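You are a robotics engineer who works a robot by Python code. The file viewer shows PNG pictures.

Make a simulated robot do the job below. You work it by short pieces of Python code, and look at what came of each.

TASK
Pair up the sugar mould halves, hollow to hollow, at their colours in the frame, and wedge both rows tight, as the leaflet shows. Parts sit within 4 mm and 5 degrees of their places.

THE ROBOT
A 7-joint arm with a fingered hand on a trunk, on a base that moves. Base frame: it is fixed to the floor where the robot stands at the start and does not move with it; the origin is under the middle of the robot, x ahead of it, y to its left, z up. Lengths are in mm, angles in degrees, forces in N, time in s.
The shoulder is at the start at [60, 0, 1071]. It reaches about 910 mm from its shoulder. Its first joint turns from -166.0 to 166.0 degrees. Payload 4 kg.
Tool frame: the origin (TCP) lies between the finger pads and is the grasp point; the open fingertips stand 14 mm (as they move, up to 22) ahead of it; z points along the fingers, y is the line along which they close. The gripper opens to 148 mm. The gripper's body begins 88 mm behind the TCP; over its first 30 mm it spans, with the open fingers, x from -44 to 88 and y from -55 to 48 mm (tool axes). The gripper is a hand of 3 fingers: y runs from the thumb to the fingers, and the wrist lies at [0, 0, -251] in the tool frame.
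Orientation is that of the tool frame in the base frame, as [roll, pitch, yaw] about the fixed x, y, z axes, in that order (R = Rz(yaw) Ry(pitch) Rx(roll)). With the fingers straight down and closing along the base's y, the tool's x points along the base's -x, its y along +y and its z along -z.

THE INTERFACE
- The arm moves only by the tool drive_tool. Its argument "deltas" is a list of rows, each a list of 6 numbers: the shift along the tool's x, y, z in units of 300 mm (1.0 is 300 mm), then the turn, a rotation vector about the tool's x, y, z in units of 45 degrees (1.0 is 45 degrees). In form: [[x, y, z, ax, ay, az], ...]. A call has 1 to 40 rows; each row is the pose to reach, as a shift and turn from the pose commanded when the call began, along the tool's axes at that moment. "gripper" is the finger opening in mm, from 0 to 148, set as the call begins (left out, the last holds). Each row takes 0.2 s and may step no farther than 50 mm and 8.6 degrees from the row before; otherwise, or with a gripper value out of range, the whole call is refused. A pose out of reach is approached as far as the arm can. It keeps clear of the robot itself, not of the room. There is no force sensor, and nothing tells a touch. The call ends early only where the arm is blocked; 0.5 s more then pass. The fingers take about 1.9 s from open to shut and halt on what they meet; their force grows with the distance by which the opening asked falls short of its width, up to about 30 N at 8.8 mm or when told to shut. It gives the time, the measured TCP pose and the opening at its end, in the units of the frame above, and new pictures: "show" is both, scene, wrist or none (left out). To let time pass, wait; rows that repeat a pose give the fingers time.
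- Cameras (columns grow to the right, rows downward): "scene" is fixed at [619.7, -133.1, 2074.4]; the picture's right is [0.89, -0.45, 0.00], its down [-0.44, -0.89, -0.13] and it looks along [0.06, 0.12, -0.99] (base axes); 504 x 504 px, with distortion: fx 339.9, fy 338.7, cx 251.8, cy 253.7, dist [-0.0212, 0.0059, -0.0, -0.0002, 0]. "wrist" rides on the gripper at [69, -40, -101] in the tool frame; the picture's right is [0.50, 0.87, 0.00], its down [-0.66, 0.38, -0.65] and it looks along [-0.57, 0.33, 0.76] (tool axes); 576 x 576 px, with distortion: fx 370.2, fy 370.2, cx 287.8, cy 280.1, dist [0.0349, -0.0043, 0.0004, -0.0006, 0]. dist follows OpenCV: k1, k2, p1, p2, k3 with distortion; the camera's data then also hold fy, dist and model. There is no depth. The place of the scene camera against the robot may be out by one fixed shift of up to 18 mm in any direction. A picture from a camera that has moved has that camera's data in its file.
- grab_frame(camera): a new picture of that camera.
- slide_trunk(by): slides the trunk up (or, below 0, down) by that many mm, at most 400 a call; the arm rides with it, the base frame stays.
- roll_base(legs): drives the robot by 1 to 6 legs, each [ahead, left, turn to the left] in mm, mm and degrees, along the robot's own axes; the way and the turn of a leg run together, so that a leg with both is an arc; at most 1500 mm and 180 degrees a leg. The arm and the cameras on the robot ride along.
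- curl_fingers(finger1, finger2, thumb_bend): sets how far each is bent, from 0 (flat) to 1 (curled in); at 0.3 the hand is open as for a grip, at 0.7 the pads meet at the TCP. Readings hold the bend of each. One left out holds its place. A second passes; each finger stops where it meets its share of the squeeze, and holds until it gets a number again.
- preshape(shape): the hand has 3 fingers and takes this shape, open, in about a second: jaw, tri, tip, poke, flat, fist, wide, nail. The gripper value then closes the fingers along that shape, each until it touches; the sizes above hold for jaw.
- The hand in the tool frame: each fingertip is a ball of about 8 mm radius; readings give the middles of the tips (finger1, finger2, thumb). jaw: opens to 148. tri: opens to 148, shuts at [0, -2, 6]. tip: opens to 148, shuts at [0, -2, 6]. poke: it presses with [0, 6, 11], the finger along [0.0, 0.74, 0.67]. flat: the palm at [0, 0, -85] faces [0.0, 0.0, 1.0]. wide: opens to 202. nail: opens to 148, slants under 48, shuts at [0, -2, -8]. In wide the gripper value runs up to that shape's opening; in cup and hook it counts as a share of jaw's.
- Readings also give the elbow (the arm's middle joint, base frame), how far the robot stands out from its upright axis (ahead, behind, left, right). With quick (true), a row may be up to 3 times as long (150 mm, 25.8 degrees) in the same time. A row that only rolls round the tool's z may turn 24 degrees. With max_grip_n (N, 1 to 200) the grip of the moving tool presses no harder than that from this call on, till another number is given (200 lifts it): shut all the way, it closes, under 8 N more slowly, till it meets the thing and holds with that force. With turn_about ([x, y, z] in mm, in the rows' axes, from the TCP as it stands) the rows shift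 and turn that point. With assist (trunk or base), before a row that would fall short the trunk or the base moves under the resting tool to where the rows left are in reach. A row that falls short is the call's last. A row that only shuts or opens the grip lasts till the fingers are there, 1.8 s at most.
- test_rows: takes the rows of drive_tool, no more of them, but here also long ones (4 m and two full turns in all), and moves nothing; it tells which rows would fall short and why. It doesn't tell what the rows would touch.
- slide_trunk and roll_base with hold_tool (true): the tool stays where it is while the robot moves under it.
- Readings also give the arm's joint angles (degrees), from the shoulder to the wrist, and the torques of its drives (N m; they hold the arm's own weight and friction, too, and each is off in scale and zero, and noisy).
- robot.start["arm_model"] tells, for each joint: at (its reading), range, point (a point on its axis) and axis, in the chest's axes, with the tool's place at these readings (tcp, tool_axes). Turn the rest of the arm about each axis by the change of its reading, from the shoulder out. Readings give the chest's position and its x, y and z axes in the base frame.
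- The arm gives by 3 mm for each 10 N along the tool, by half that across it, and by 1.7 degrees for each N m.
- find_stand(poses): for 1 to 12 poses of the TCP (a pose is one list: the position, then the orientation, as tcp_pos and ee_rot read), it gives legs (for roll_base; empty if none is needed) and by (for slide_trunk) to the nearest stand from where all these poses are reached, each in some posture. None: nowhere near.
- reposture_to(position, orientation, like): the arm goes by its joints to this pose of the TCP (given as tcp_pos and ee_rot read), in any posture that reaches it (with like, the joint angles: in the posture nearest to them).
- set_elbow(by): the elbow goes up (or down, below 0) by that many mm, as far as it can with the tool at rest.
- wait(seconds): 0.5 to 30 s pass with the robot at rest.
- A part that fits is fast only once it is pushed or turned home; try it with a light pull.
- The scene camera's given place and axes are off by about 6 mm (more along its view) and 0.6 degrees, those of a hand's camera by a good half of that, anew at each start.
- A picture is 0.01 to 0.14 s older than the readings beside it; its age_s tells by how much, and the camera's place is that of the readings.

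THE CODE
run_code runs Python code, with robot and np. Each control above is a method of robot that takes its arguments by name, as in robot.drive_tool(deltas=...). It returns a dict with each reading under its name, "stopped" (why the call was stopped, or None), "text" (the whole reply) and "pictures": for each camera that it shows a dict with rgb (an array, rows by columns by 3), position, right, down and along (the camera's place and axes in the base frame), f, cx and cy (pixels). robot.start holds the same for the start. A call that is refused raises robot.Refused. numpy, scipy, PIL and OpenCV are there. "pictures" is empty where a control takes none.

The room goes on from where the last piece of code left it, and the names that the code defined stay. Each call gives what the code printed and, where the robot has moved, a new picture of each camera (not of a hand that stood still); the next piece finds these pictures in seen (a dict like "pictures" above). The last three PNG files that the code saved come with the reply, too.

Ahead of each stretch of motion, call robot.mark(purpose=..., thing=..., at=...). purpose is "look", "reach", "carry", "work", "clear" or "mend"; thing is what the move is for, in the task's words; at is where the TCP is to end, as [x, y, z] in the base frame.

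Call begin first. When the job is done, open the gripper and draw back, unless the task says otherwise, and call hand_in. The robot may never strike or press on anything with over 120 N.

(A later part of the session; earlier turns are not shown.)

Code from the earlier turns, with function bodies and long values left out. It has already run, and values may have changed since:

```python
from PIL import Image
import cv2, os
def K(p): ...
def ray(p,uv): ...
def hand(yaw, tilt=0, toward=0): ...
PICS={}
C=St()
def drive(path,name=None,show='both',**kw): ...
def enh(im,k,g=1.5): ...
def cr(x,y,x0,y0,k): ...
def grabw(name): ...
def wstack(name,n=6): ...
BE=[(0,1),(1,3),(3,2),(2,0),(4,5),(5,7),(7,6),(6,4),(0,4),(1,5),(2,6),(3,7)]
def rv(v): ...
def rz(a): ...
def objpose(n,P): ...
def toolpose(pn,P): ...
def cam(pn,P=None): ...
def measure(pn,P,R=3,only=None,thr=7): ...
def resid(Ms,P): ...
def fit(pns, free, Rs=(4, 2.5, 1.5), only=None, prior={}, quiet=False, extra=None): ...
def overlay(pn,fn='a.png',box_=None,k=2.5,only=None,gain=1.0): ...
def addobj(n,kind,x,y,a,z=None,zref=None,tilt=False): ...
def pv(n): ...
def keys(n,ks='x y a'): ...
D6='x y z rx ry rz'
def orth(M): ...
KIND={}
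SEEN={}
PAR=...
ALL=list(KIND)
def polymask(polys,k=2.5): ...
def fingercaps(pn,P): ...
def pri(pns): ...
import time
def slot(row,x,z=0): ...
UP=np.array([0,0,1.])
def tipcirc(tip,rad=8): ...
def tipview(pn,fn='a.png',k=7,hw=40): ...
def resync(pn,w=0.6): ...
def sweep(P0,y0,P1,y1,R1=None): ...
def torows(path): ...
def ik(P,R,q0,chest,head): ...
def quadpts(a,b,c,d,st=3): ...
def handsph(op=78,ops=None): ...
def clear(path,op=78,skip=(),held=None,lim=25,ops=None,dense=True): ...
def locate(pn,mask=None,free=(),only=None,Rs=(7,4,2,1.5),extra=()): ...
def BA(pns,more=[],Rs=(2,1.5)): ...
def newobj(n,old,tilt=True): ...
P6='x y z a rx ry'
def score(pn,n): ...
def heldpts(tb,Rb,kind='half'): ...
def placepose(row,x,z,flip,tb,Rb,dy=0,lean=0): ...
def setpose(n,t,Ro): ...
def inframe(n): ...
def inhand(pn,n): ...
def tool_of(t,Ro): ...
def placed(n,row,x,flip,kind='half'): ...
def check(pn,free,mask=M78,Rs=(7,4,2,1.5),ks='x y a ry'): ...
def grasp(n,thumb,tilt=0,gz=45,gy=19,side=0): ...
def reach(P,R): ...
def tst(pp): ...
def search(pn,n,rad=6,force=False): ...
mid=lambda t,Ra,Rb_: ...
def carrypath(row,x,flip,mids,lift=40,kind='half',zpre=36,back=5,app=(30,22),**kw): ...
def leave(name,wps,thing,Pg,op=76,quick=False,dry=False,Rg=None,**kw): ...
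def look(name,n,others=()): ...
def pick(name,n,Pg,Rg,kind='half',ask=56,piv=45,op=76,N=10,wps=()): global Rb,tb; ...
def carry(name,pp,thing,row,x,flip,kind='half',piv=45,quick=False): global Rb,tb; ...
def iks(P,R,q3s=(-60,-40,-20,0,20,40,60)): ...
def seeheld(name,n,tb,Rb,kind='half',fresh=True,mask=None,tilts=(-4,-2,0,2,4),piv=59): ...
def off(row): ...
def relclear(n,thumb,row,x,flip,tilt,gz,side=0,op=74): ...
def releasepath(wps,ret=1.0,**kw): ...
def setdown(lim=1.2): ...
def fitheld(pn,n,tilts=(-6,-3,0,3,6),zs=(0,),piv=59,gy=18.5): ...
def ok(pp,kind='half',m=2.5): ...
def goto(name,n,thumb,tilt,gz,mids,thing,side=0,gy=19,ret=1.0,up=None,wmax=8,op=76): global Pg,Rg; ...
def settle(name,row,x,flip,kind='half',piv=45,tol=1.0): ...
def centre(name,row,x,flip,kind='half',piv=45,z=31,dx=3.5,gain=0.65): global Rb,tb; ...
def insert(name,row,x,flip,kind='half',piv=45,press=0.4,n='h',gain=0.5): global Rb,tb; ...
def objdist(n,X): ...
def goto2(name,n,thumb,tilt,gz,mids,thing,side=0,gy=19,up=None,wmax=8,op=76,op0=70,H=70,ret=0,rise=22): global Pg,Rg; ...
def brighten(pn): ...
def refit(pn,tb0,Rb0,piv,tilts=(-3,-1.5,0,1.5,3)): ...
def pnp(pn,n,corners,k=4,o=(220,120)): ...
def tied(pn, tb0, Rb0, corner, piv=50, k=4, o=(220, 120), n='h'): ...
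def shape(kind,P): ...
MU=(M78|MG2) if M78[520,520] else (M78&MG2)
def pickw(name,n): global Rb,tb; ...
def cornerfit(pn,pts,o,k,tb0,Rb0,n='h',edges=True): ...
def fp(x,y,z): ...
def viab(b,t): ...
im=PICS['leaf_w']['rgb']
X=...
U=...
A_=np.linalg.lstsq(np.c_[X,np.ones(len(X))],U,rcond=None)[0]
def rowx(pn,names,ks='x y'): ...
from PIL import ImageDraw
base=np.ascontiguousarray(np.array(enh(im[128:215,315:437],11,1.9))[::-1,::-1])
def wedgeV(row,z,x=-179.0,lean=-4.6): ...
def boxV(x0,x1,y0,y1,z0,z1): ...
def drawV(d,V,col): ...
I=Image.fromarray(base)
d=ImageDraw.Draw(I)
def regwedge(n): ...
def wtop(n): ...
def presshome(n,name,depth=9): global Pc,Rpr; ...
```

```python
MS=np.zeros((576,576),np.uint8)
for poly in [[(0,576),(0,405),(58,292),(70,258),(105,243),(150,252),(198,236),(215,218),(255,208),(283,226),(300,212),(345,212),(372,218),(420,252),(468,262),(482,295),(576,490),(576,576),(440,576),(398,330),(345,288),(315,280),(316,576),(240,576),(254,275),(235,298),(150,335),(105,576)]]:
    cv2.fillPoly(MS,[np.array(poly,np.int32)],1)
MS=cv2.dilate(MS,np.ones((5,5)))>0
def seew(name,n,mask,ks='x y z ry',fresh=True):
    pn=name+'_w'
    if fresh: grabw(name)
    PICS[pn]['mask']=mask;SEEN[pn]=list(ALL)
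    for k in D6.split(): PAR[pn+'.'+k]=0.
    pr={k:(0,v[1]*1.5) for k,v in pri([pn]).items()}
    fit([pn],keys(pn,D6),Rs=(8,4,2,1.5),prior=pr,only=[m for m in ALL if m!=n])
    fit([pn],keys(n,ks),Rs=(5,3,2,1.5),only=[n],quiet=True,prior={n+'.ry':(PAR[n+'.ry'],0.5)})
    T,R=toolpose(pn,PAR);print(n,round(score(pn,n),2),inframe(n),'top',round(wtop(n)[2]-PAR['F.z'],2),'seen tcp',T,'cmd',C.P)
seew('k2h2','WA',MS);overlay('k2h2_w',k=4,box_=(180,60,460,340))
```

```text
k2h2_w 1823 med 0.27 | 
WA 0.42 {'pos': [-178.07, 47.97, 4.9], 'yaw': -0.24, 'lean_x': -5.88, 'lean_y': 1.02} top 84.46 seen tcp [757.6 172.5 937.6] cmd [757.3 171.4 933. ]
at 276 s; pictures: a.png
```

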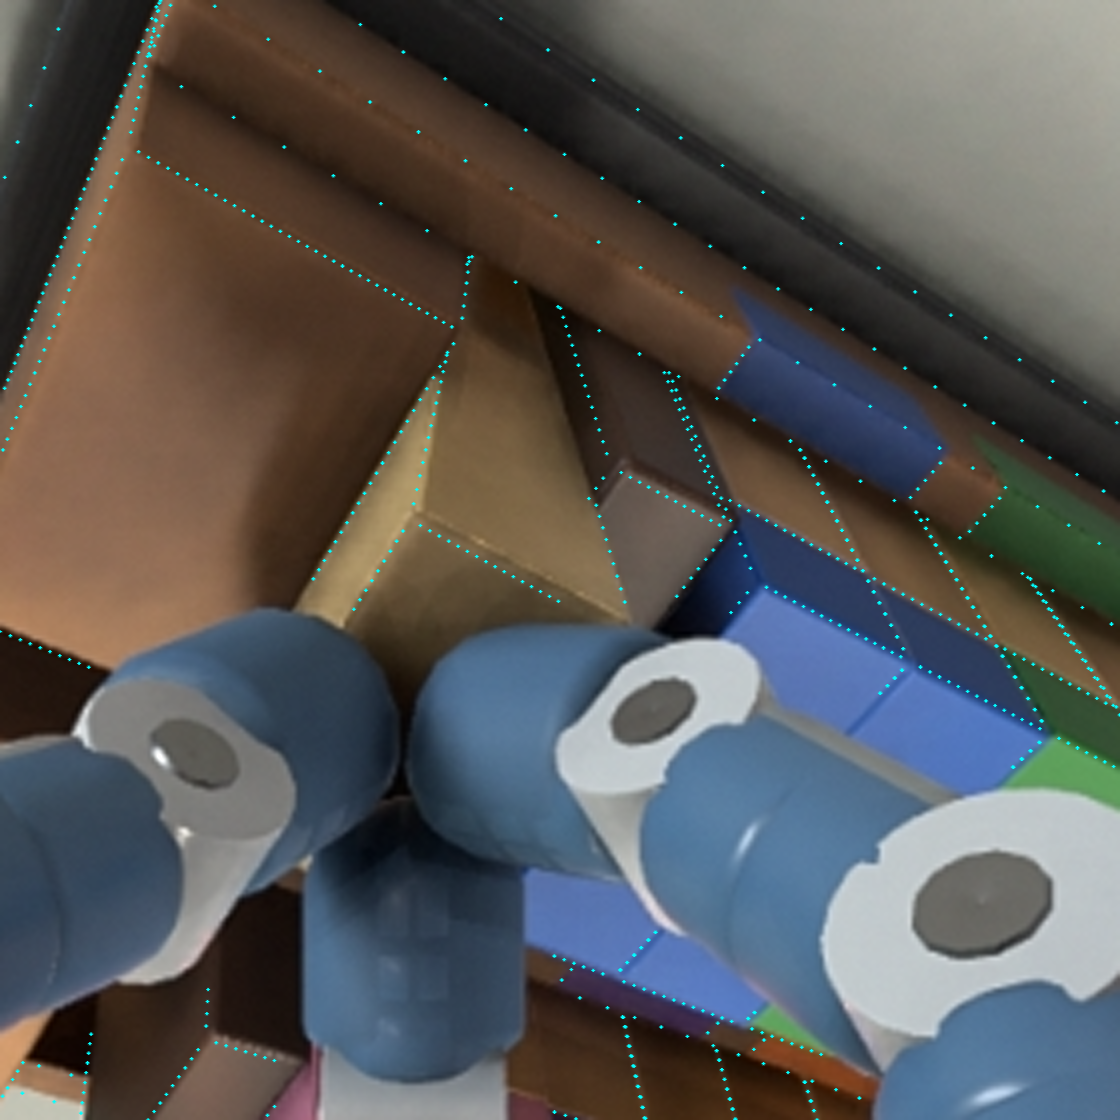

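```python
def ony(pn,uv,y):
    c=cam(pn);Ft,FR=objpose('F',PAR);o=FR.T@(np.array(c['position'])-Ft);d=FR.T@ray(c,uv)[0];return (o+d*(y-o[1])/d[1]).round(2)
print('now',ony('k2h2_w',cr(424,513,180,60,4),67.7),ony('k2h2_w',cr(600,603,180,60,4),67.7))
print('before',ony('k2d_w',cr(456,553,200,100,4),67.7),ony('k2d_w',cr(688,678,200,100,4),67.7))
```

```text
now [-194.6   67.7   77.3] [-176.5   67.7   78. ]
before [-196.7   67.7   82.6] [-175.2   67.7   84.1]
at 276 s; pictures: none, as the robot has not moved
```

```python
def onzf(pn,uv,z):
    c=cam(pn);Ft,FR=objpose('F',PAR);o=FR.T@(np.array(c['position'])-Ft);d=FR.T@ray(c,uv)[0];return (o+d*(z-o[2])/d[2]).round(2)
wstack('k2h2_w',6);
enh(PICS['k2h2_w']['rgb'][110:230,240:370],10,1.4).save('a.png')
enh(PICS['k2d_w']['rgb'][140:290,270:400],10,1.4).save('b.png')
```

```text
at 276 s; pictures: a.png, b.png
```

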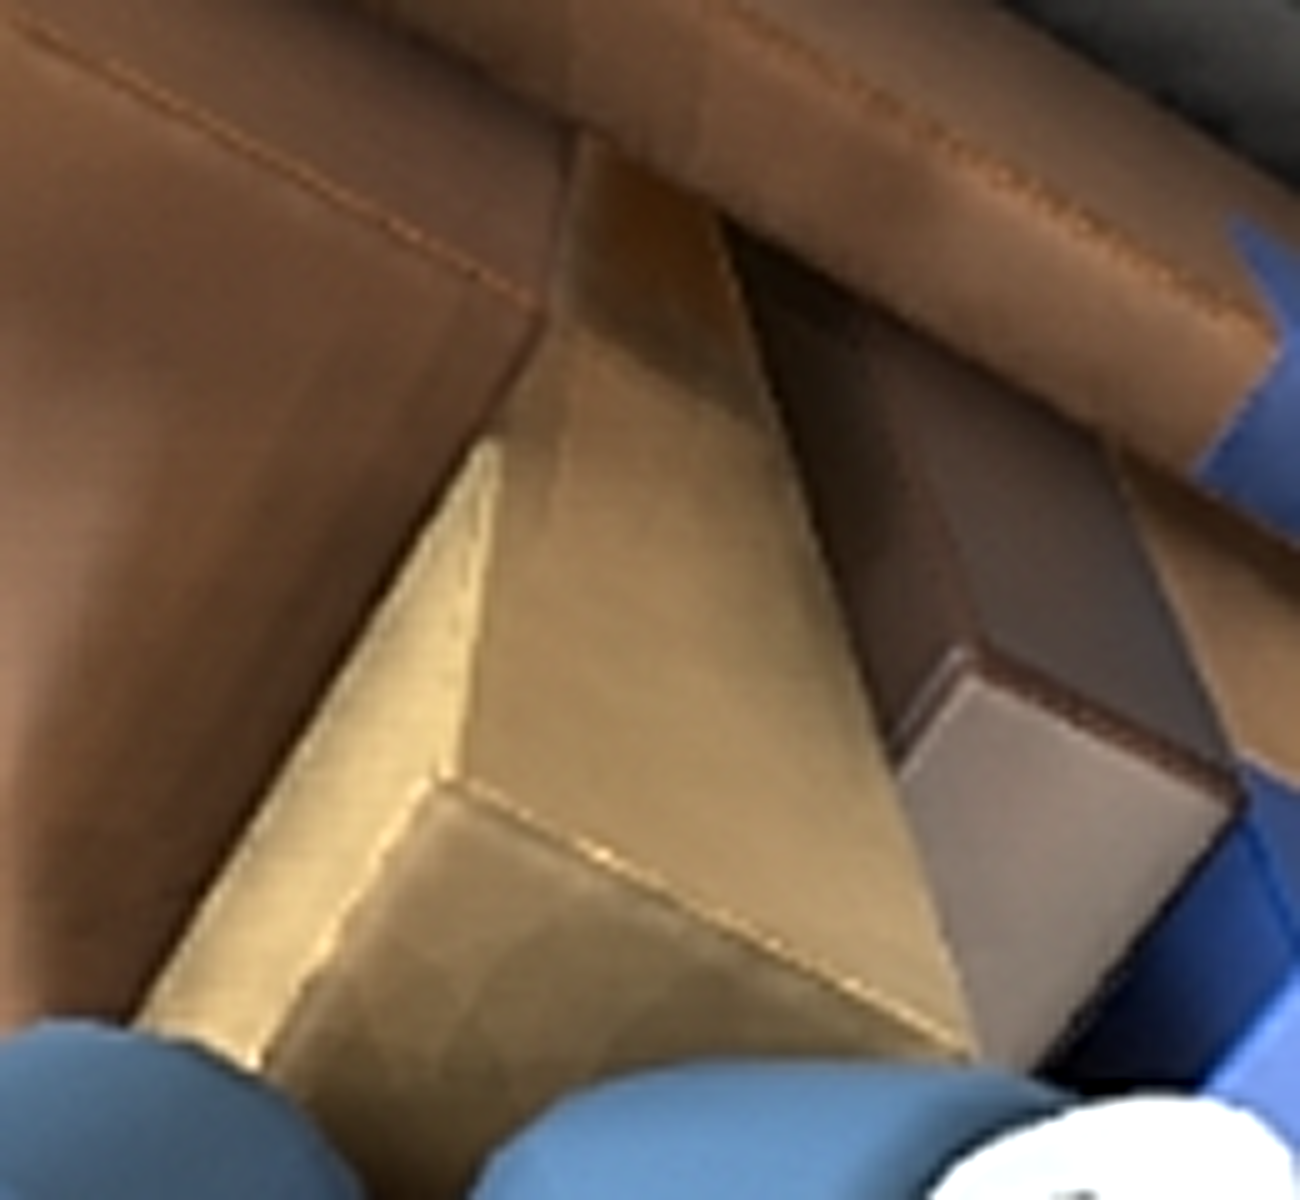

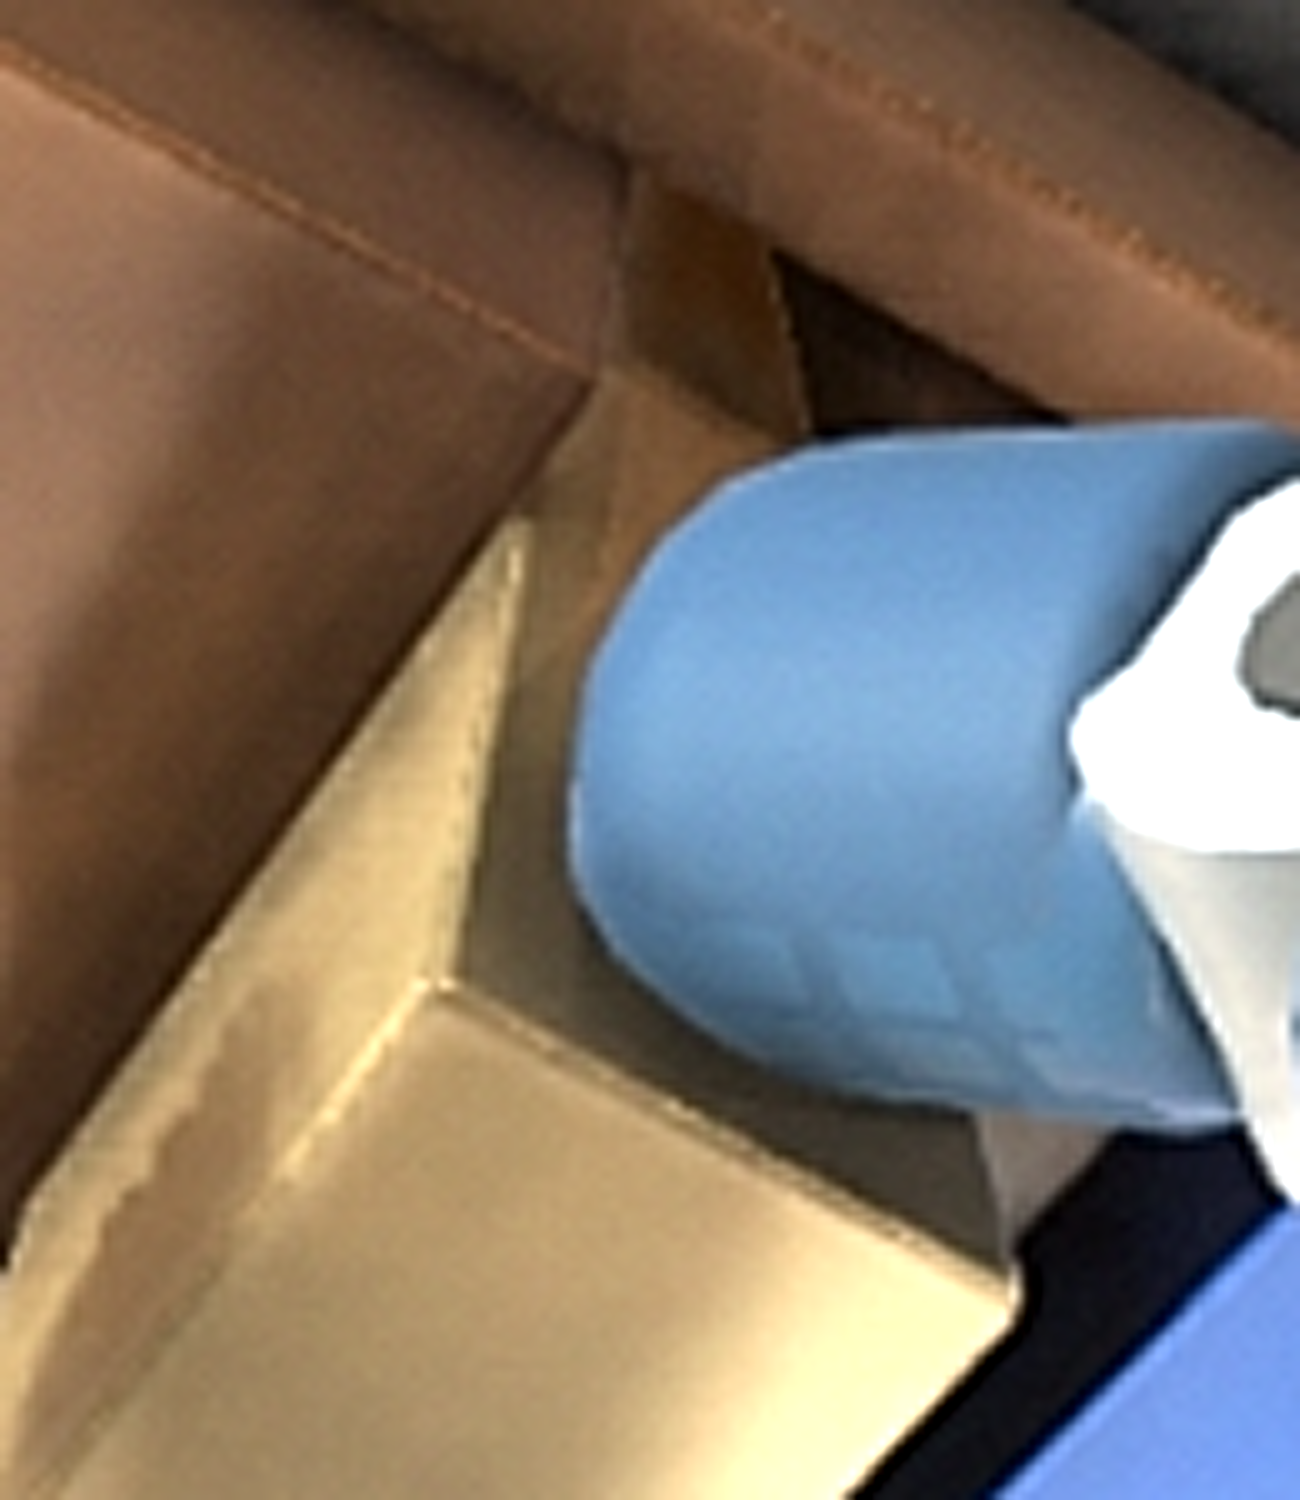

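```python
f1=lambda x,y:cr(x,y,240,110,10);f2=lambda x,y:cr(x,y,270,140,10)
print('now: blockcorner',onzf('k2h2_w',f1(545,315),49.6),'wedge@block',onzf('k2h2_w',f1(490,425),49.6),'wedge@spacer',onzf('k2h2_w',f1(893,765),59.6),'spacer corners',onzf('k2h2_w',f1(965,655),59.6),onzf('k2h2_w',f1(1245,800),59.6))
for z in(78,80,82,84): print(z,onzf('k2h2_w',f1(448,778),z),onzf('k2h2_w',f1(975,1050),z))
print('before: blockcorner',onzf('k2d_w',f2(600,375),49.6),'wedge@block',onzf('k2d_w',f2(520,505),49.6))
for z in(80,82,84,86): print(z,onzf('k2d_w',f2(440,982),z),onzf('k2d_w',f2(1025,1295),z))
```

```text
now: blockcorner [-192.3   73.8   49.6] wedge@block [-191.9   69.    49.6] wedge@spacer [-173.9   68.3   59.6] spacer corners [-174.1   73.5   59.6] [-160.4   73.7   59.6]
78 [-195.3   68.    78. ] [-173.1   67.5   78. ]
80 [-196.    68.9   80. ] [-174.2   68.5   80. ]
82 [-196.7   69.8   82. ] [-175.2   69.4   82. ]
84 [-197.4   70.8   84. ] [-176.3   70.3   84. ]
before: blockcorner [-192.5   73.7   49.6] wedge@block [-192.1   68.    49.6]
80 [-195.7   66.2   80. ] [-172.4   65.4   80. ]
82 [-196.5   67.4   82. ] [-173.7   66.6   82. ]
84 [-197.3   68.5   84. ] [-175.1   67.7   84. ]
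86 [-198.1   69.7   86. ] [-176.4   68.9   86. ]
at 276 s; pictures: none, as the robot has not moved
```

```python
p=PICS['leaf_w'];imL=p['rgb'].astype(np.float32)
und=cv2.undistort(imL,K(p),np.array(p['dist'],float))
def toimg(x,y): return np.array([170+(1177-x)/11-0.5,128+(847-y)/11-0.5])
src=np.array([toimg(68,58),toimg(1114,70),toimg(1110,790),toimg(63,775)],np.float32)
src=cv2.undistortPoints(src.reshape(-1,1,2),K(p),np.array(p['dist'],float),P=K(p)).reshape(-1,2)
S_=5;dst=np.array([[20,20],[278,20],[278,200],[20,200]],np.float32)*S_
Hh=cv2.getPerspectiveTransform(src.astype(np.float32),dst);W=cv2.warpPerspective(und,Hh,(298*S_,220*S_),flags=cv2.INTER_CUBIC)
Image.fromarray(np.clip(W*1.9,0,255).astype(np.uint8)).save('a.png')
import matplotlib
```

```text
Traceback (most recent call last):
  File "code148", line 9, in <module>
    import matplotlib
ModuleNotFoundError: No module named 'matplotlib'
at 276 s; pictures: a.png
```

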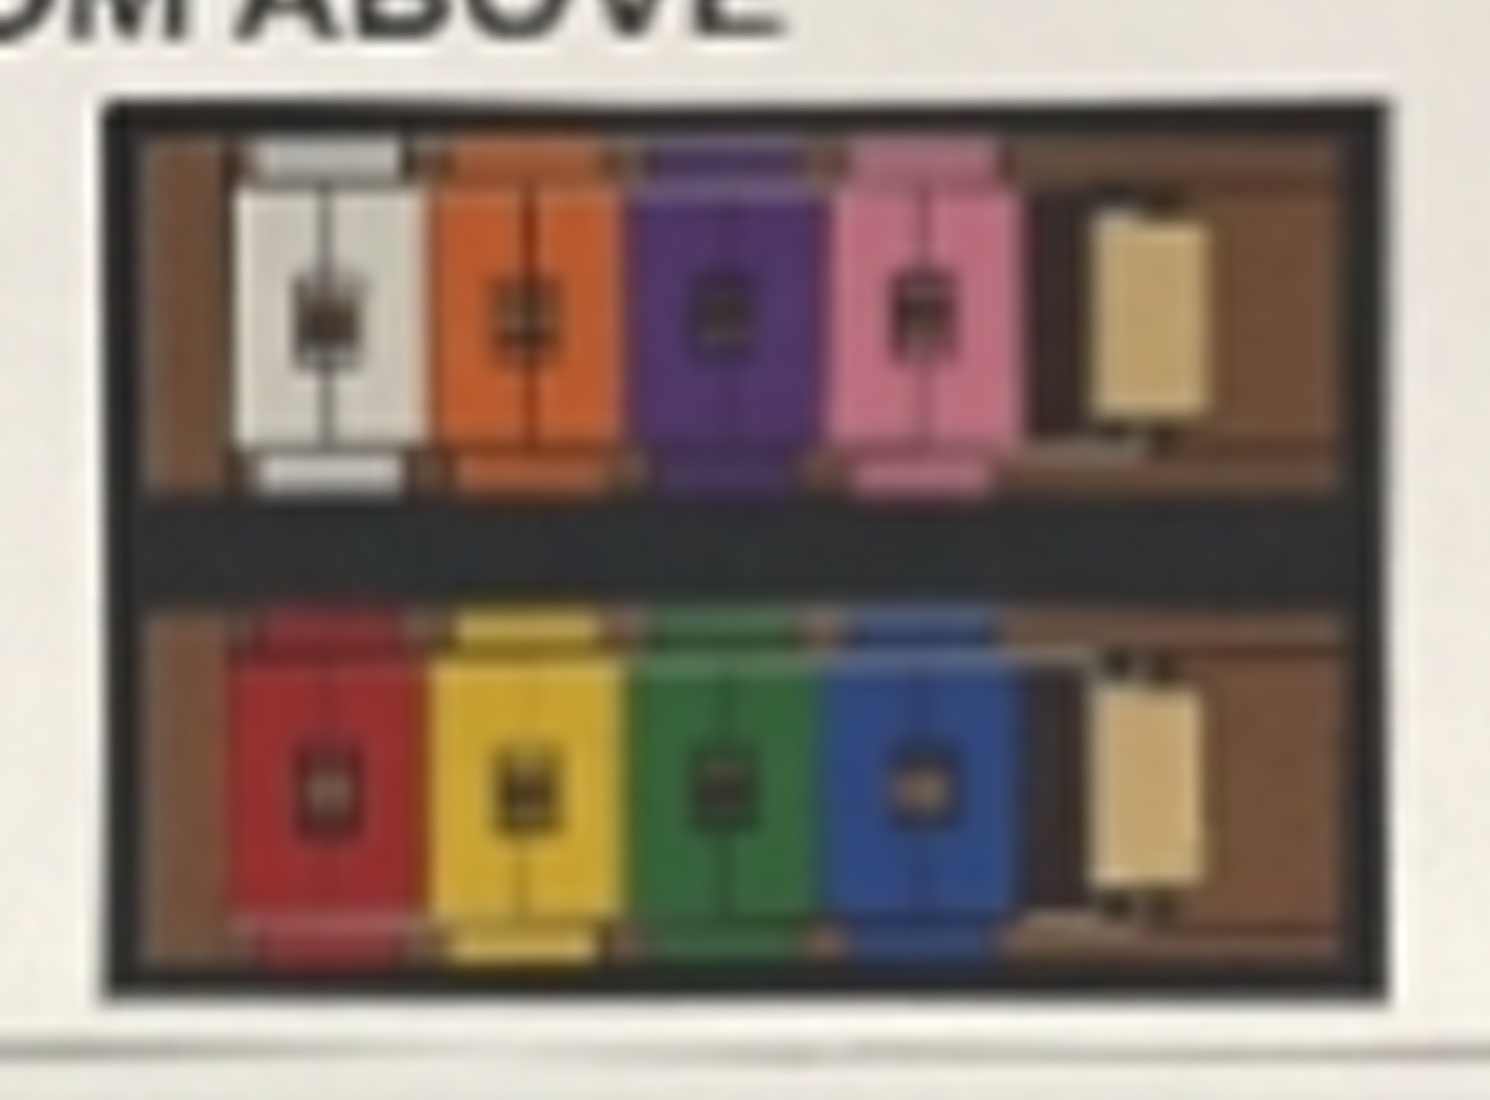

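```python
a=np.array(enh(im[132:218,450:520],16,1.9))[::-1,::-1]
Image.fromarray(np.ascontiguousarray(a)).save('a.png')
a=np.array(enh(im[212:300,142:226],14,1.9))[::-1,::-1]
Image.fromarray(np.ascontiguousarray(a)).save('b.png')
for pn in ['s_w','b1_w']: print(pn,PICS[pn]['position'],PICS[pn]['along'])
Image.fromarray(np.hstack([PICS['s_w']['rgb'],PICS['b1_w']['rgb']])).save('c.png')
```

```text
s_w [ 207.1 -242.9 1187. ] [ 0.6  0.3 -0.8]
b1_w [ 356.8  223.2 1262.9] [ 0.6  0.3 -0.8]
at 276 s; pictures: a.png, b.png, c.png
```

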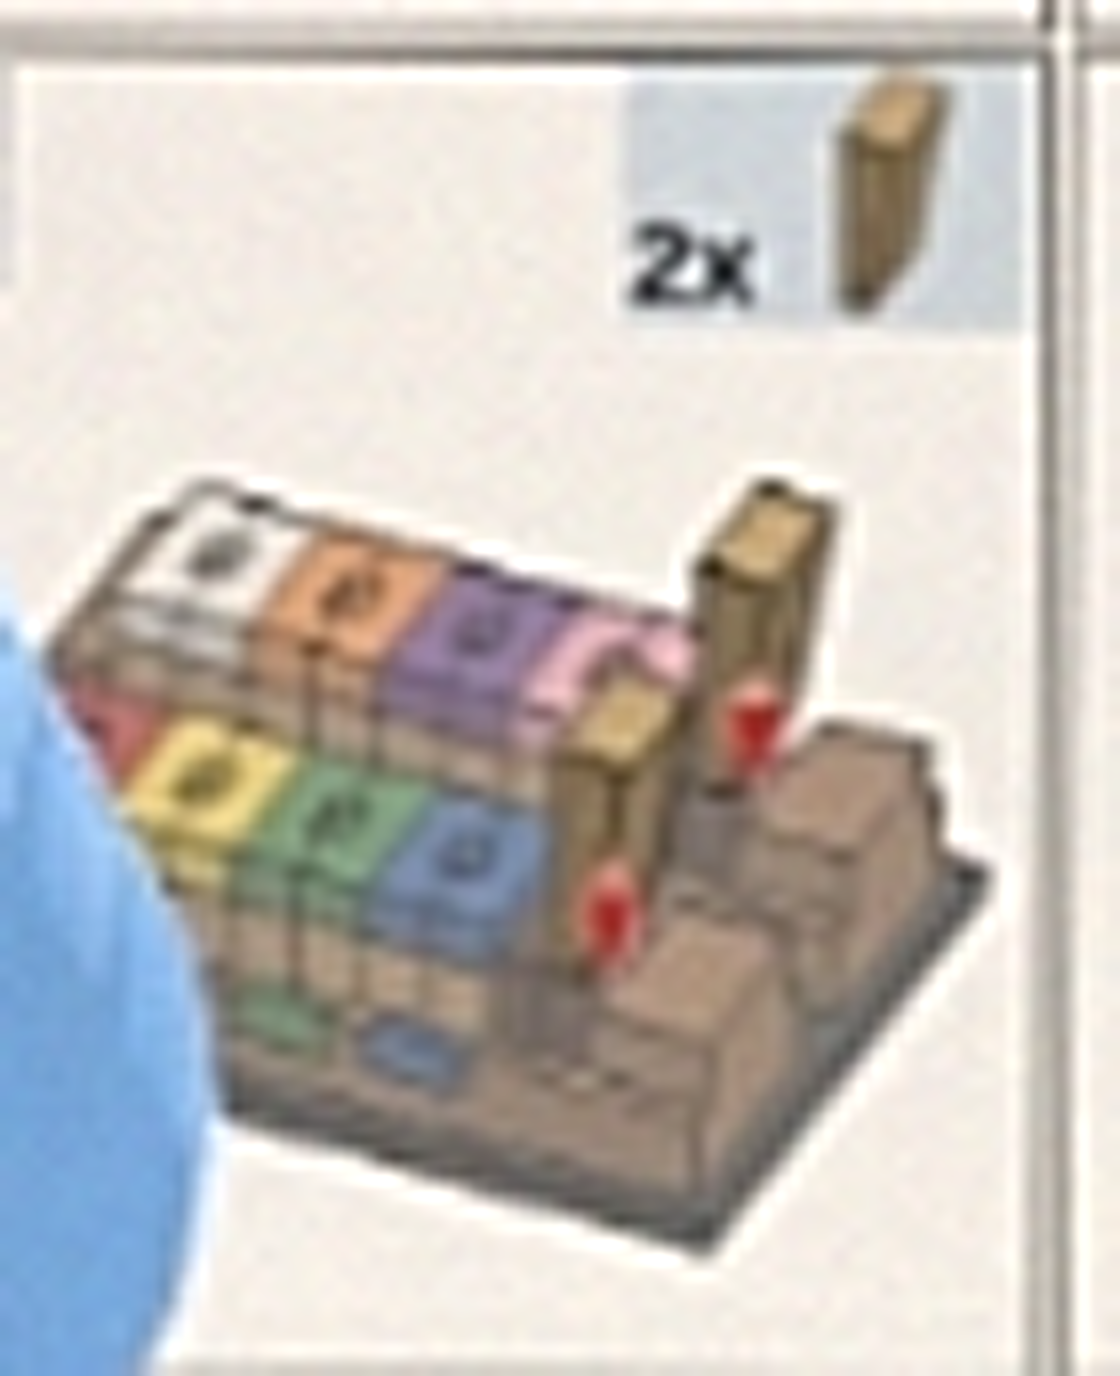

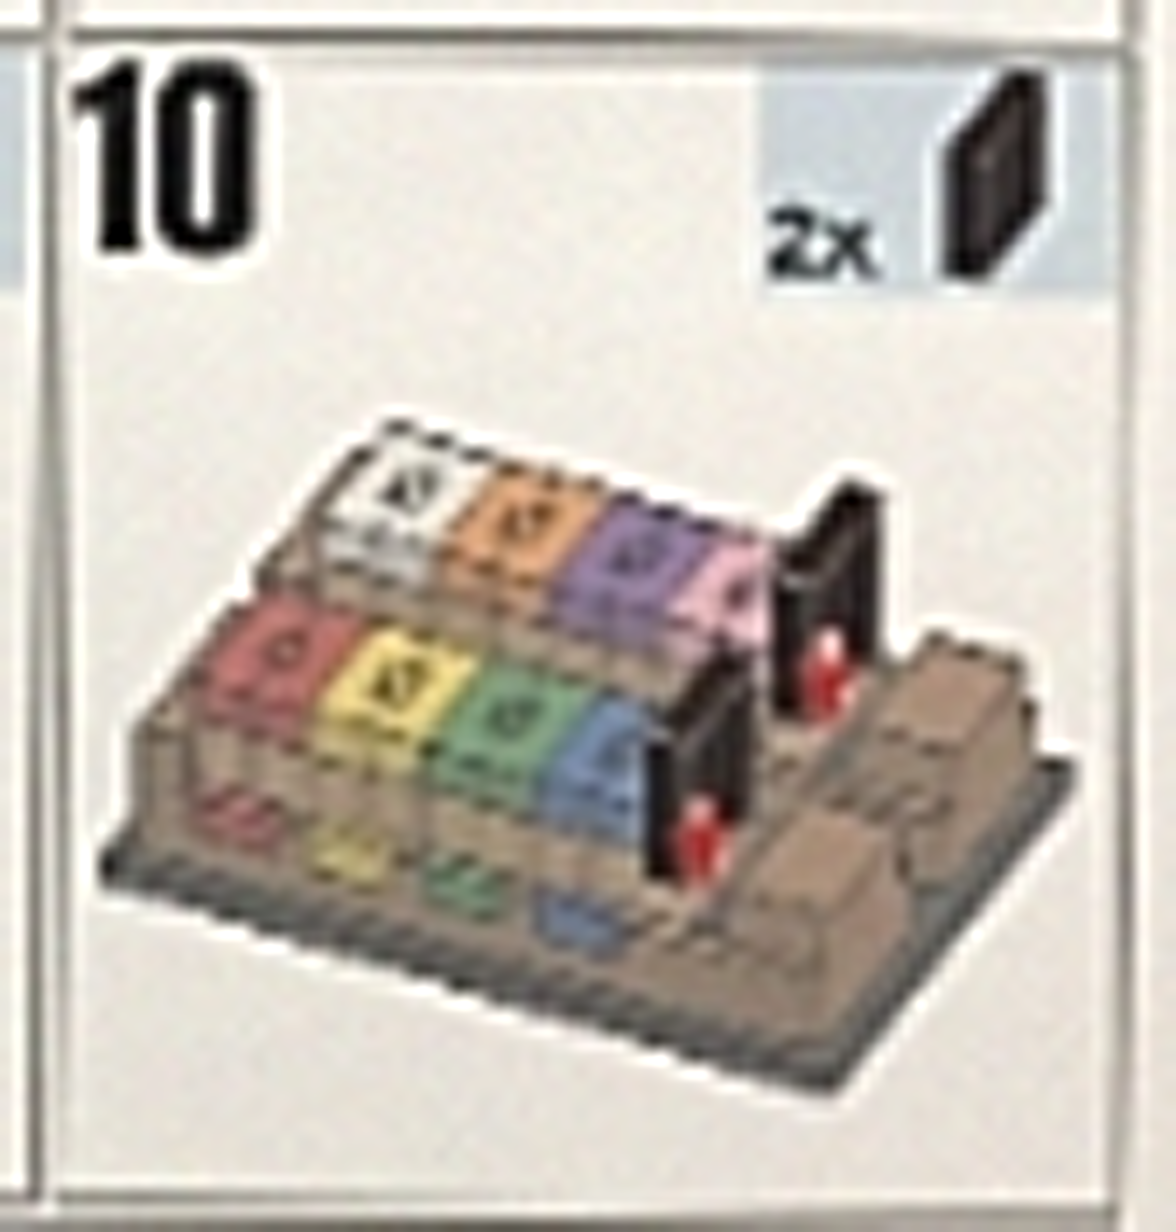

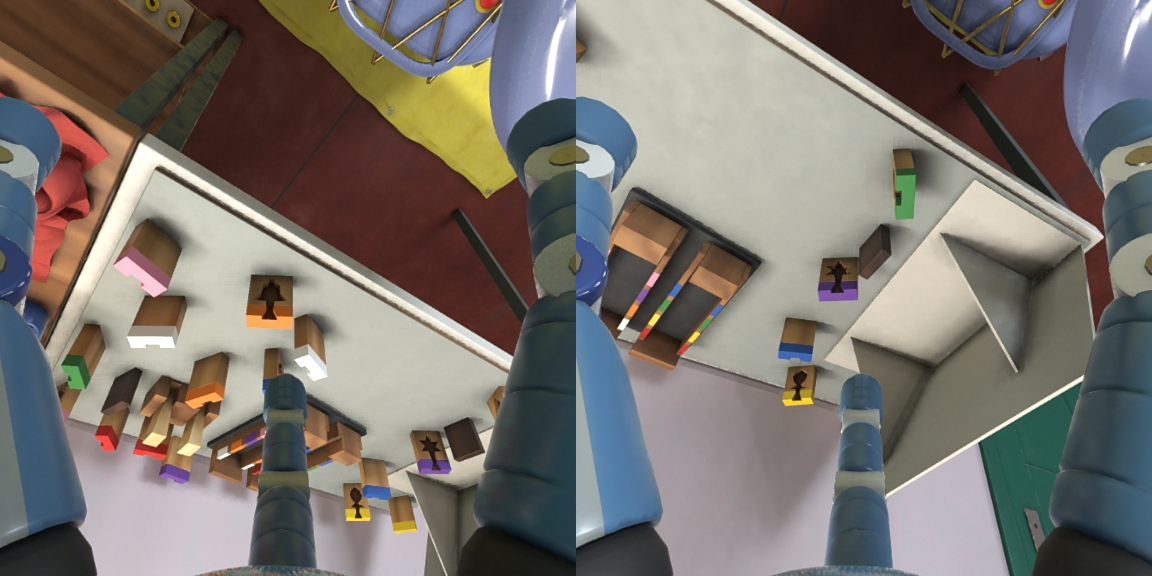

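```python
def rowfit(pn,names,ref=None,ks='x'):
    sv=dict(PAR)
    pr={k:(0,v[1]*1.5) for k,v in pri([pn]).items()}
    fit([pn],keys(pn,D6),Rs=(2,1.5,1.5),prior=pr,only=ref or ['F']+['B%d'%i for i in range(8)],quiet=True)
    out=[]
    for n in names:
        try:
            fit([pn],keys(n,'x y'),Rs=(3,2,1.5),only=[n],quiet=True);d=inframe(n)['pos'];out.append((n,d[0],d[1],round(score(pn,n),2)))
        except Exception as e: pass
    PAR.update(sv);print(pn,out)
for pn in ['s1p_w','s1d_w','k2p_w','k2q_w','k2d_w','k2h2_w']: rowfit(pn,['A1','A2','A3','A4','A5','A6','A7'])
overlay('k2h2_w',k=4,box_=(300,120,576,380))
```

```text
s1p_w [('A4', -90.81, 46.69, 0.9), ('A5', -110.63, 47.03, 0.79), ('A6', -130.48, 46.46, 0.89), ('A7', -150.01, 46.76, 0.39)]
s1d_w [('A4', -90.01, 46.82, 0.8), ('A5', -110.96, 47.11, 0.76), ('A6', -130.82, 46.52, 0.66), ('A7', -149.87, 46.77, 0.37)]
k2p_w [('A3', -70.7, 46.63, 0.99), ('A4', -90.45, 46.76, 0.83), ('A5', -111.29, 47.17, 0.94), ('A6', -130.1, 46.63, 0.92), ('A7', -149.88, 46.81, 0.34)]
k2q_w [('A4', -90.82, 46.33, 0.52), ('A5', -110.39, 46.7, 0.85), ('A6', -130.27, 46.15, 0.74), ('A7', -150.2, 46.41, 0.84)]
k2d_w [('A4', -90.82, 46.33, 0.49), ('A5', -110.23, 46.62, 0.77), ('A6', -130.1, 46.14, 0.68), ('A7', -149.93, 46.43, 0.83)]
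k2h2_w [('A1', -29.83, 46.49, 0.55), ('A2', -49.83, 47.65, 0.65), ('A3', -69.91, 46.8, 0.62), ('A4', -89.69, 46.65, 0.53), ('A5', -109.43, 46.99, 0.56), ('A6', -129.14, 46.39, 0.62), ('A7', -148.92, 46.73, 0.54)]
at 276 s; pictures: a.png
```

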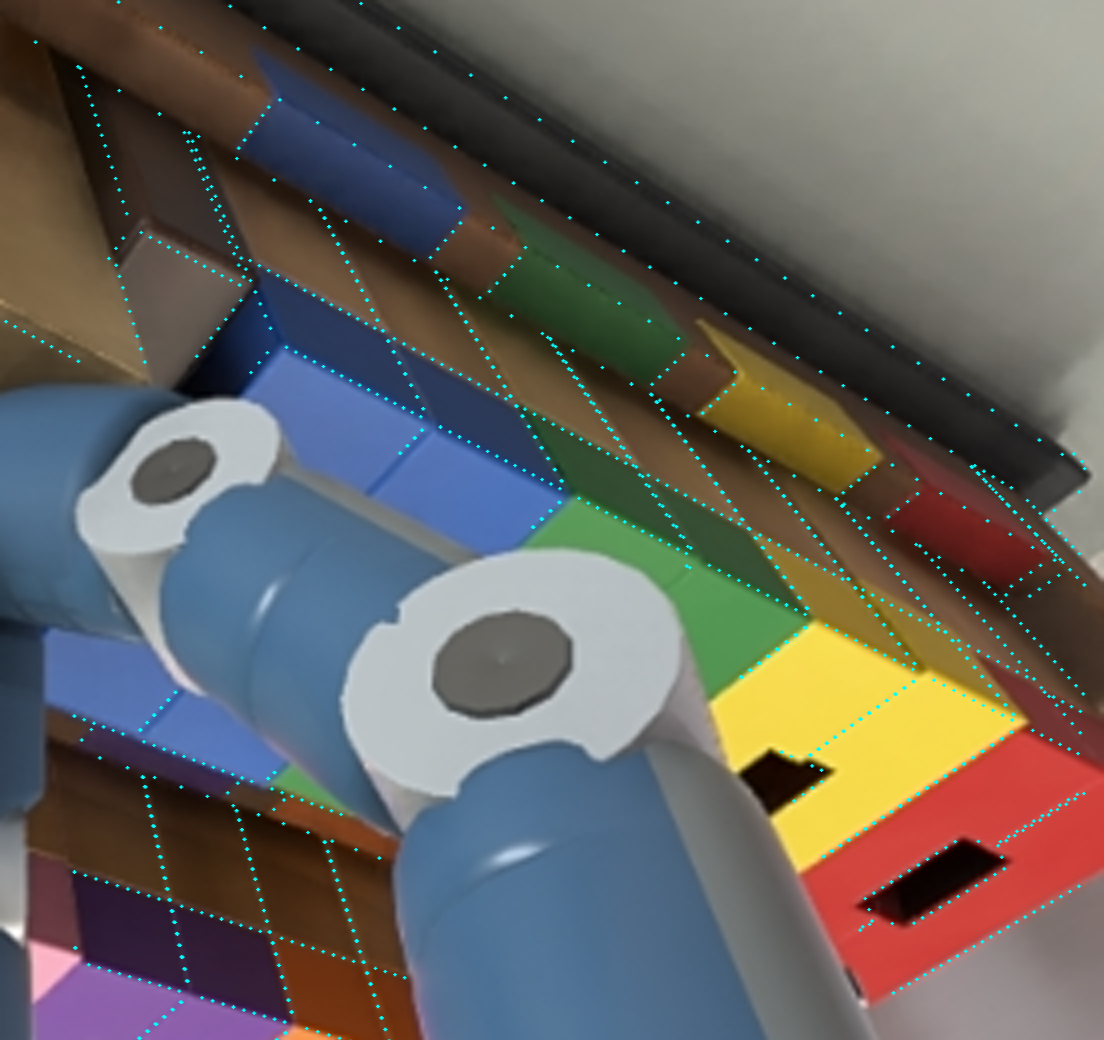

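```python
def pinchpose(row,ztop,gy=13,below=10,tilt=0):
    R=hand(PAR['F.a']+90,tilt,PAR['F.a']);c=fp(-174.2-11.2+below*0.083,row*PAR['rY'],ztop-below)
    return c-R@np.array([0,gy,6]),R
Pq,Rq=pinchpose(1,87);P0,R0=C.P.copy(),C.R.copy();Pu=np.r_[Pq[:2],952]
robot.mark(purpose='work',thing='wedge',at=Pu.round().tolist())
r=drive([(P0-10*R0[:,2],R0),(P0-17*R0[:,2],R0),((P0-19*R0[:,2]+Pu)/2,mid(.5,R0,Rq)),(Pu,Rq)],gripper=60);print(r['fingertips'],r['joint torques'])
def seew(name,n,mask,ks='x y z rx ry a',fresh=True,zs=(-4,0,4,8),ref=None):
    pn=name+'_w'
    if fresh: grabw(name)
    PICS[pn]['mask']=mask;SEEN[pn]=list(ALL)
    for k in D6.split(): PAR[pn+'.'+k]=0.
    pr={k:(0,v[1]*1.5) for k,v in pri([pn]).items()}
    fit([pn],keys(pn,D6),Rs=(8,4,2,1.5),prior=pr,only=ref or [m for m in ALL if m!=n],quiet=True)
    best=None;t0,Ro0=objpose(n,PAR)
    for dz in zs:
        setpose(n,t0+dz*UP,Ro0)
        try: fit([pn],keys(n,ks),Rs=(5,3,2,1.5,1.5),only=[n],quiet=True)
        except Exception: continue
        s=score(pn,n)
        if best is None or s>best[0]: best=(s,objpose(n,PAR))
    setpose(n,*best[1])
    T,R=toolpose(pn,PAR);print(n,round(score(pn,n),2),inframe(n),'top',round(wtop(n)[2]-PAR['F.z'],2),'seen tcp',T,'cmd',C.P)
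setpose('WA',fp(-178.6,48,0),rz(PAR['F.a'])@rv([0,-4.7,0])@rz(180))
seew('k2r','WA',MU,zs=(0,3,6,9));overlay('k2r_w',k=4,box_=(200,80,460,340))
```

```text
t 277.6 tcp [746.0, 175.6, 953.1] err [0.6 2.  1.1] [0.17, -0.15, 0.18] open 59.7 q [-28.7, 35.4, -8.6, 98.1, 7.0, 46.8, 26.7] chest [223.2, 40.9, 1144.2]
[[32.4, 18.7, 5.7], [-32.5, 19.0, 5.9], [-0.3, -37.8, 6.5]] [0.27, -16.05, 0.02, -5.65, 0.13, 0.17, -0.06]
WA 0.75 {'pos': [-179.7, 45.87, -1.01], 'yaw': -0.06, 'lean_x': -3.47, 'lean_y': 1.04} top 78.83 seen tcp [745.6 174.6 951.8] cmd [745.4 173.6 952. ]
at 278 s; pictures: scene, wrist, a.png
```

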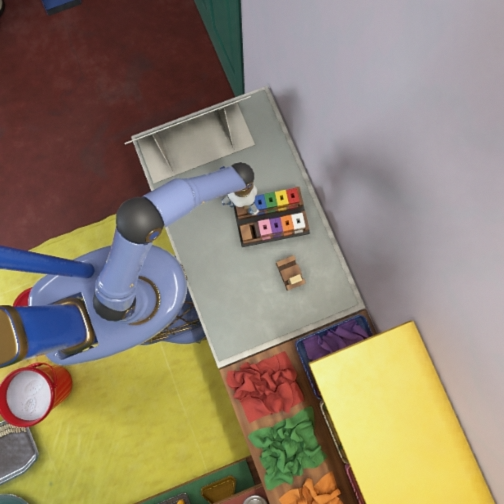

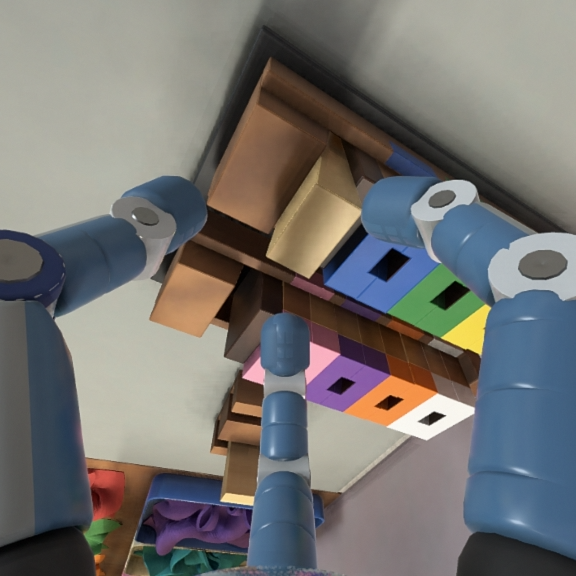

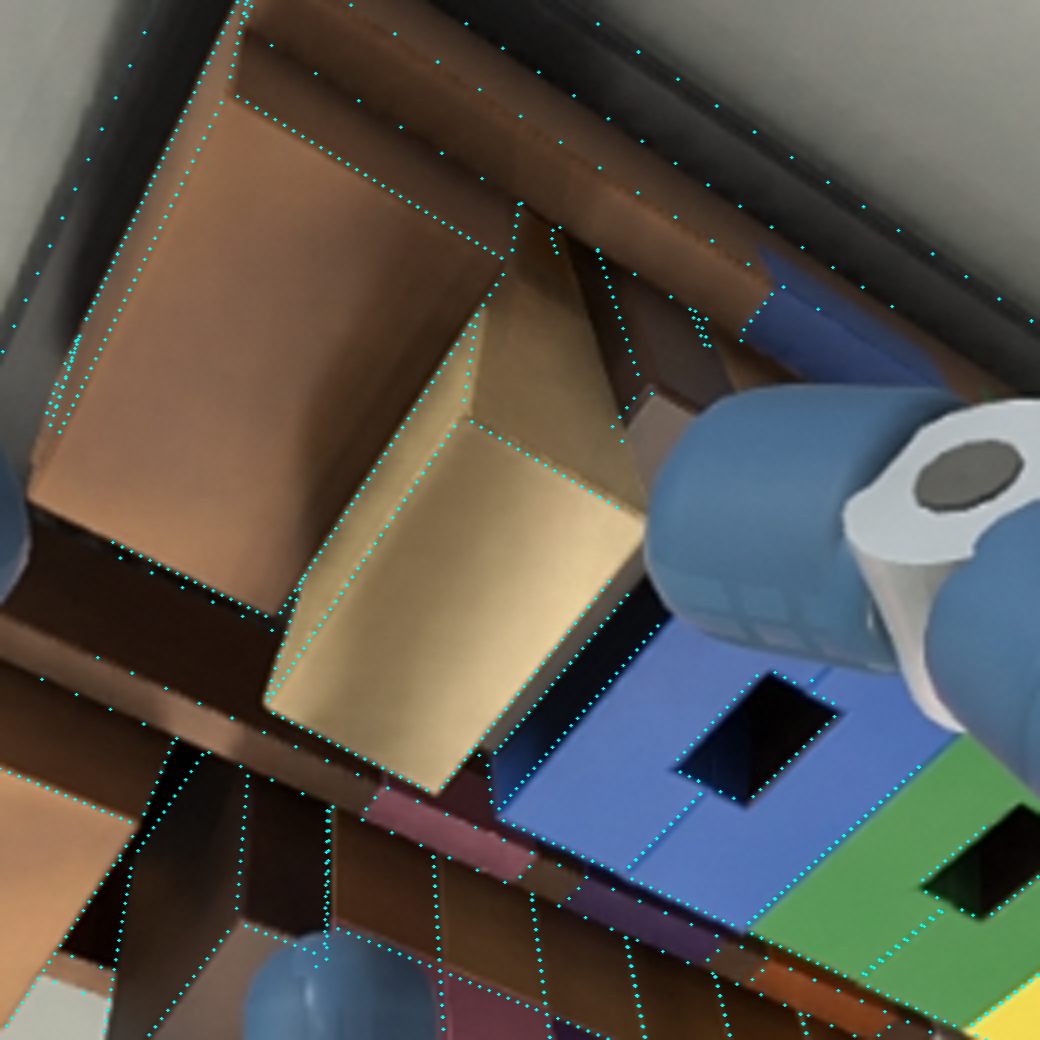

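```python
SS=6;X0,Y0,Wd,Hd=315,128,122,87
# supersampled pixel grid -> undistorted coordinates
gx,gy_=np.meshgrid(X0+(np.arange(Wd*SS)+.5)/SS-.5,Y0+(np.arange(Hd*SS)+.5)/SS-.5)
und=cv2.undistortPoints(np.stack([gx,gy_],-1).reshape(-1,1,2).astype(np.float64),K(p),np.array(p['dist'],float),P=K(p)).reshape(Hd*SS,Wd*SS,2)
# leaflet plane homography from the panel grid corners (picked in the 2.5x picture)
q=np.array([[366,323],[1134,328],[1134,957],[358,950]])/2.5-0.3
q=cv2.undistortPoints(q.reshape(-1,1,2),K(p),np.array(p['dist'],float),P=K(p)).reshape(-1,2)
HL=cv2.getPerspectiveTransform(q.astype(np.float32),np.array([[146,129],[454,129],[454,381],[146,381]],np.float32))
G=cv2.perspectiveTransform(und,HL)
def a2g(U): 
    u=np.c_[X0+(1342-U[:,0])/11-.5,Y0+(957-U[:,1])/11-.5]
    u=cv2.undistortPoints(u.reshape(-1,1,2),K(p),np.array(p['dist'],float),P=K(p));return cv2.perspectiveTransform(u,HL).reshape(-1,2)
A0=np.linalg.lstsq(np.c_[X,np.ones(len(X))],a2g(U.astype(float)),rcond=None)[0];print(np.round(A0,4).tolist())
FQ=[(4,5,7,6),(2,3,7,6),(0,2,6,4)] # top, +y, -x faces
def solids(w):
    S=[(boxV(-234.3,24.3,-90,90,-12,0),'plate')]
    for row in(1,-1):
        y=row*47
        S+=[(boxV(0,16,y-35,y+35,0,50),'wood'),(boxV(-226,0,y+27,y+35,0,28),'wood'),(boxV(-226,0,y-35,y-27,0,28),'wood')]
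        V=boxV(-226,-191.5,y-27,y+27,0,50);V[[1,3],0]=-183.5;S.append((V,'wood'))
        for i in range(8):
            S+=[(boxV(-20*i-20,-20*i,y-26,y+26,0,53.5),'half'),(boxV(-20*i-20,-20*i,y-26,y+26,53.5,70),'c%d%d'%(row,i//2))]
        for i in range(4):
            S+=[(boxV(-40*i-26,-40*i-14,y-8.6,y+8.6,70,70.05),'h%d%d'%(row,i)),(boxV(-40*i-35,-40*i-5,y+27,y+35.2,17,28.2),'c%d%d'%(row,i))]
        S+=[(boxV(-174,-160,y-25.5,y+25.5,0,60),'sp'),(wedgeV(row,w[0 if row>0 else 1],x=w[2],lean=w[3]),'wedge')]
    return S
CL={}
def render(A,w):
    vd=np.cross(A[:3,0],A[:3,1]);vd*=np.sign(vd[2])/np.linalg.norm(vd)
    Z=np.full(G.shape[:2],-1e9);ID=np.zeros(G.shape[:2],int);CID=np.zeros(G.shape[:2],int);k=0
    xs,ys=G[Hd*SS//2,:,0],G[:,Wd*SS//2,1]
    for V,nm in solids(w):
        u=np.c_[V,np.ones(8)]@A;dep=V@vd
        for fi,f in enumerate(FQ):
            k+=1;uu=u[list(f)];j0,j1=np.searchsorted(xs,[uu[:,0].min()-2,uu[:,0].max()+2]);i0,i1=np.searchsorted(ys,[uu[:,1].min()-2,uu[:,1].max()+2])
            g=G[i0:i1,j0:j1];cs=[(uu[(a+1)%4,0]-uu[a,0])*(g[...,1]-uu[a,1])-(uu[(a+1)%4,1]-uu[a,1])*(g[...,0]-uu[a,0]) for a in range(4)]
            m=np.all([c>=0 for c in cs],0)|np.all([c<=0 for c in cs],0)
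            pl=np.linalg.lstsq(np.c_[uu,np.ones(4)],dep[list(f)],rcond=None)[0];z=g@pl[:2]+pl[2];m&=z>Z[i0:i1,j0:j1]
            Z[i0:i1,j0:j1][m]=z[m];ID[i0:i1,j0:j1][m]=k;CID[i0:i1,j0:j1][m]=CL.setdefault((nm,fi if nm[0]!='h' or nm=='half' else 0),len(CL)+2)
    E=cv2.morphologyEx(ID.astype(np.float32),cv2.MORPH_GRADIENT,np.array([[0,1,0],[1,1,1],[0,1,0]],np.uint8))>0;CID[E]=1
    return CID
obs=imL[Y0:Y0+Hd,X0:X0+Wd]/255;MK=np.zeros((Hd,Wd),bool);MK[6:83,5:118]=True
def psf(a,s1,am): 
    a=cv2.resize(a,(Wd,Hd),interpolation=cv2.INTER_AREA);a=cv2.GaussianBlur(a,(5,5),s1);return a+am*(a-cv2.GaussianBlur(a,(7,7),1.2))
def synth(A,w,s1=.5,am=.4,cols=None):
    CID=render(A,w)
    if cols is None:
        B=np.stack([psf((CID==c).astype(np.float32),s1,am) for c in range(len(CL)+2)],-1);Bm=B[MK];cols=np.linalg.solve(Bm.T@Bm+1e-3*np.eye(B.shape[-1]),Bm.T@obs[MK])
    return psf(cols[CID].astype(np.float32),s1,am),cols
t0=time.time();sy,cols=synth(A0,[10,10,-179,-4.6]);print(time.time()-t0,np.abs(sy-obs)[MK].mean())
def showsyn(sy): Image.fromarray(np.clip(np.vstack([cv2.resize(x[::-1,::-1],None,fx=8,fy=8,interpolation=cv2.INTER_CUBIC) for x in(obs,sy)])*255*1.9,0,255).astype(np.uint8)).save('a.png')
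showsyn(sy)
```

```text
[[0.3068, 0.0861], [0.1416, -0.1848], [-0.0025, 0.2663], [409.8696, 173.5534]]
0.19793939590454102 0.012627734
at 278 s; pictures: a.png
```

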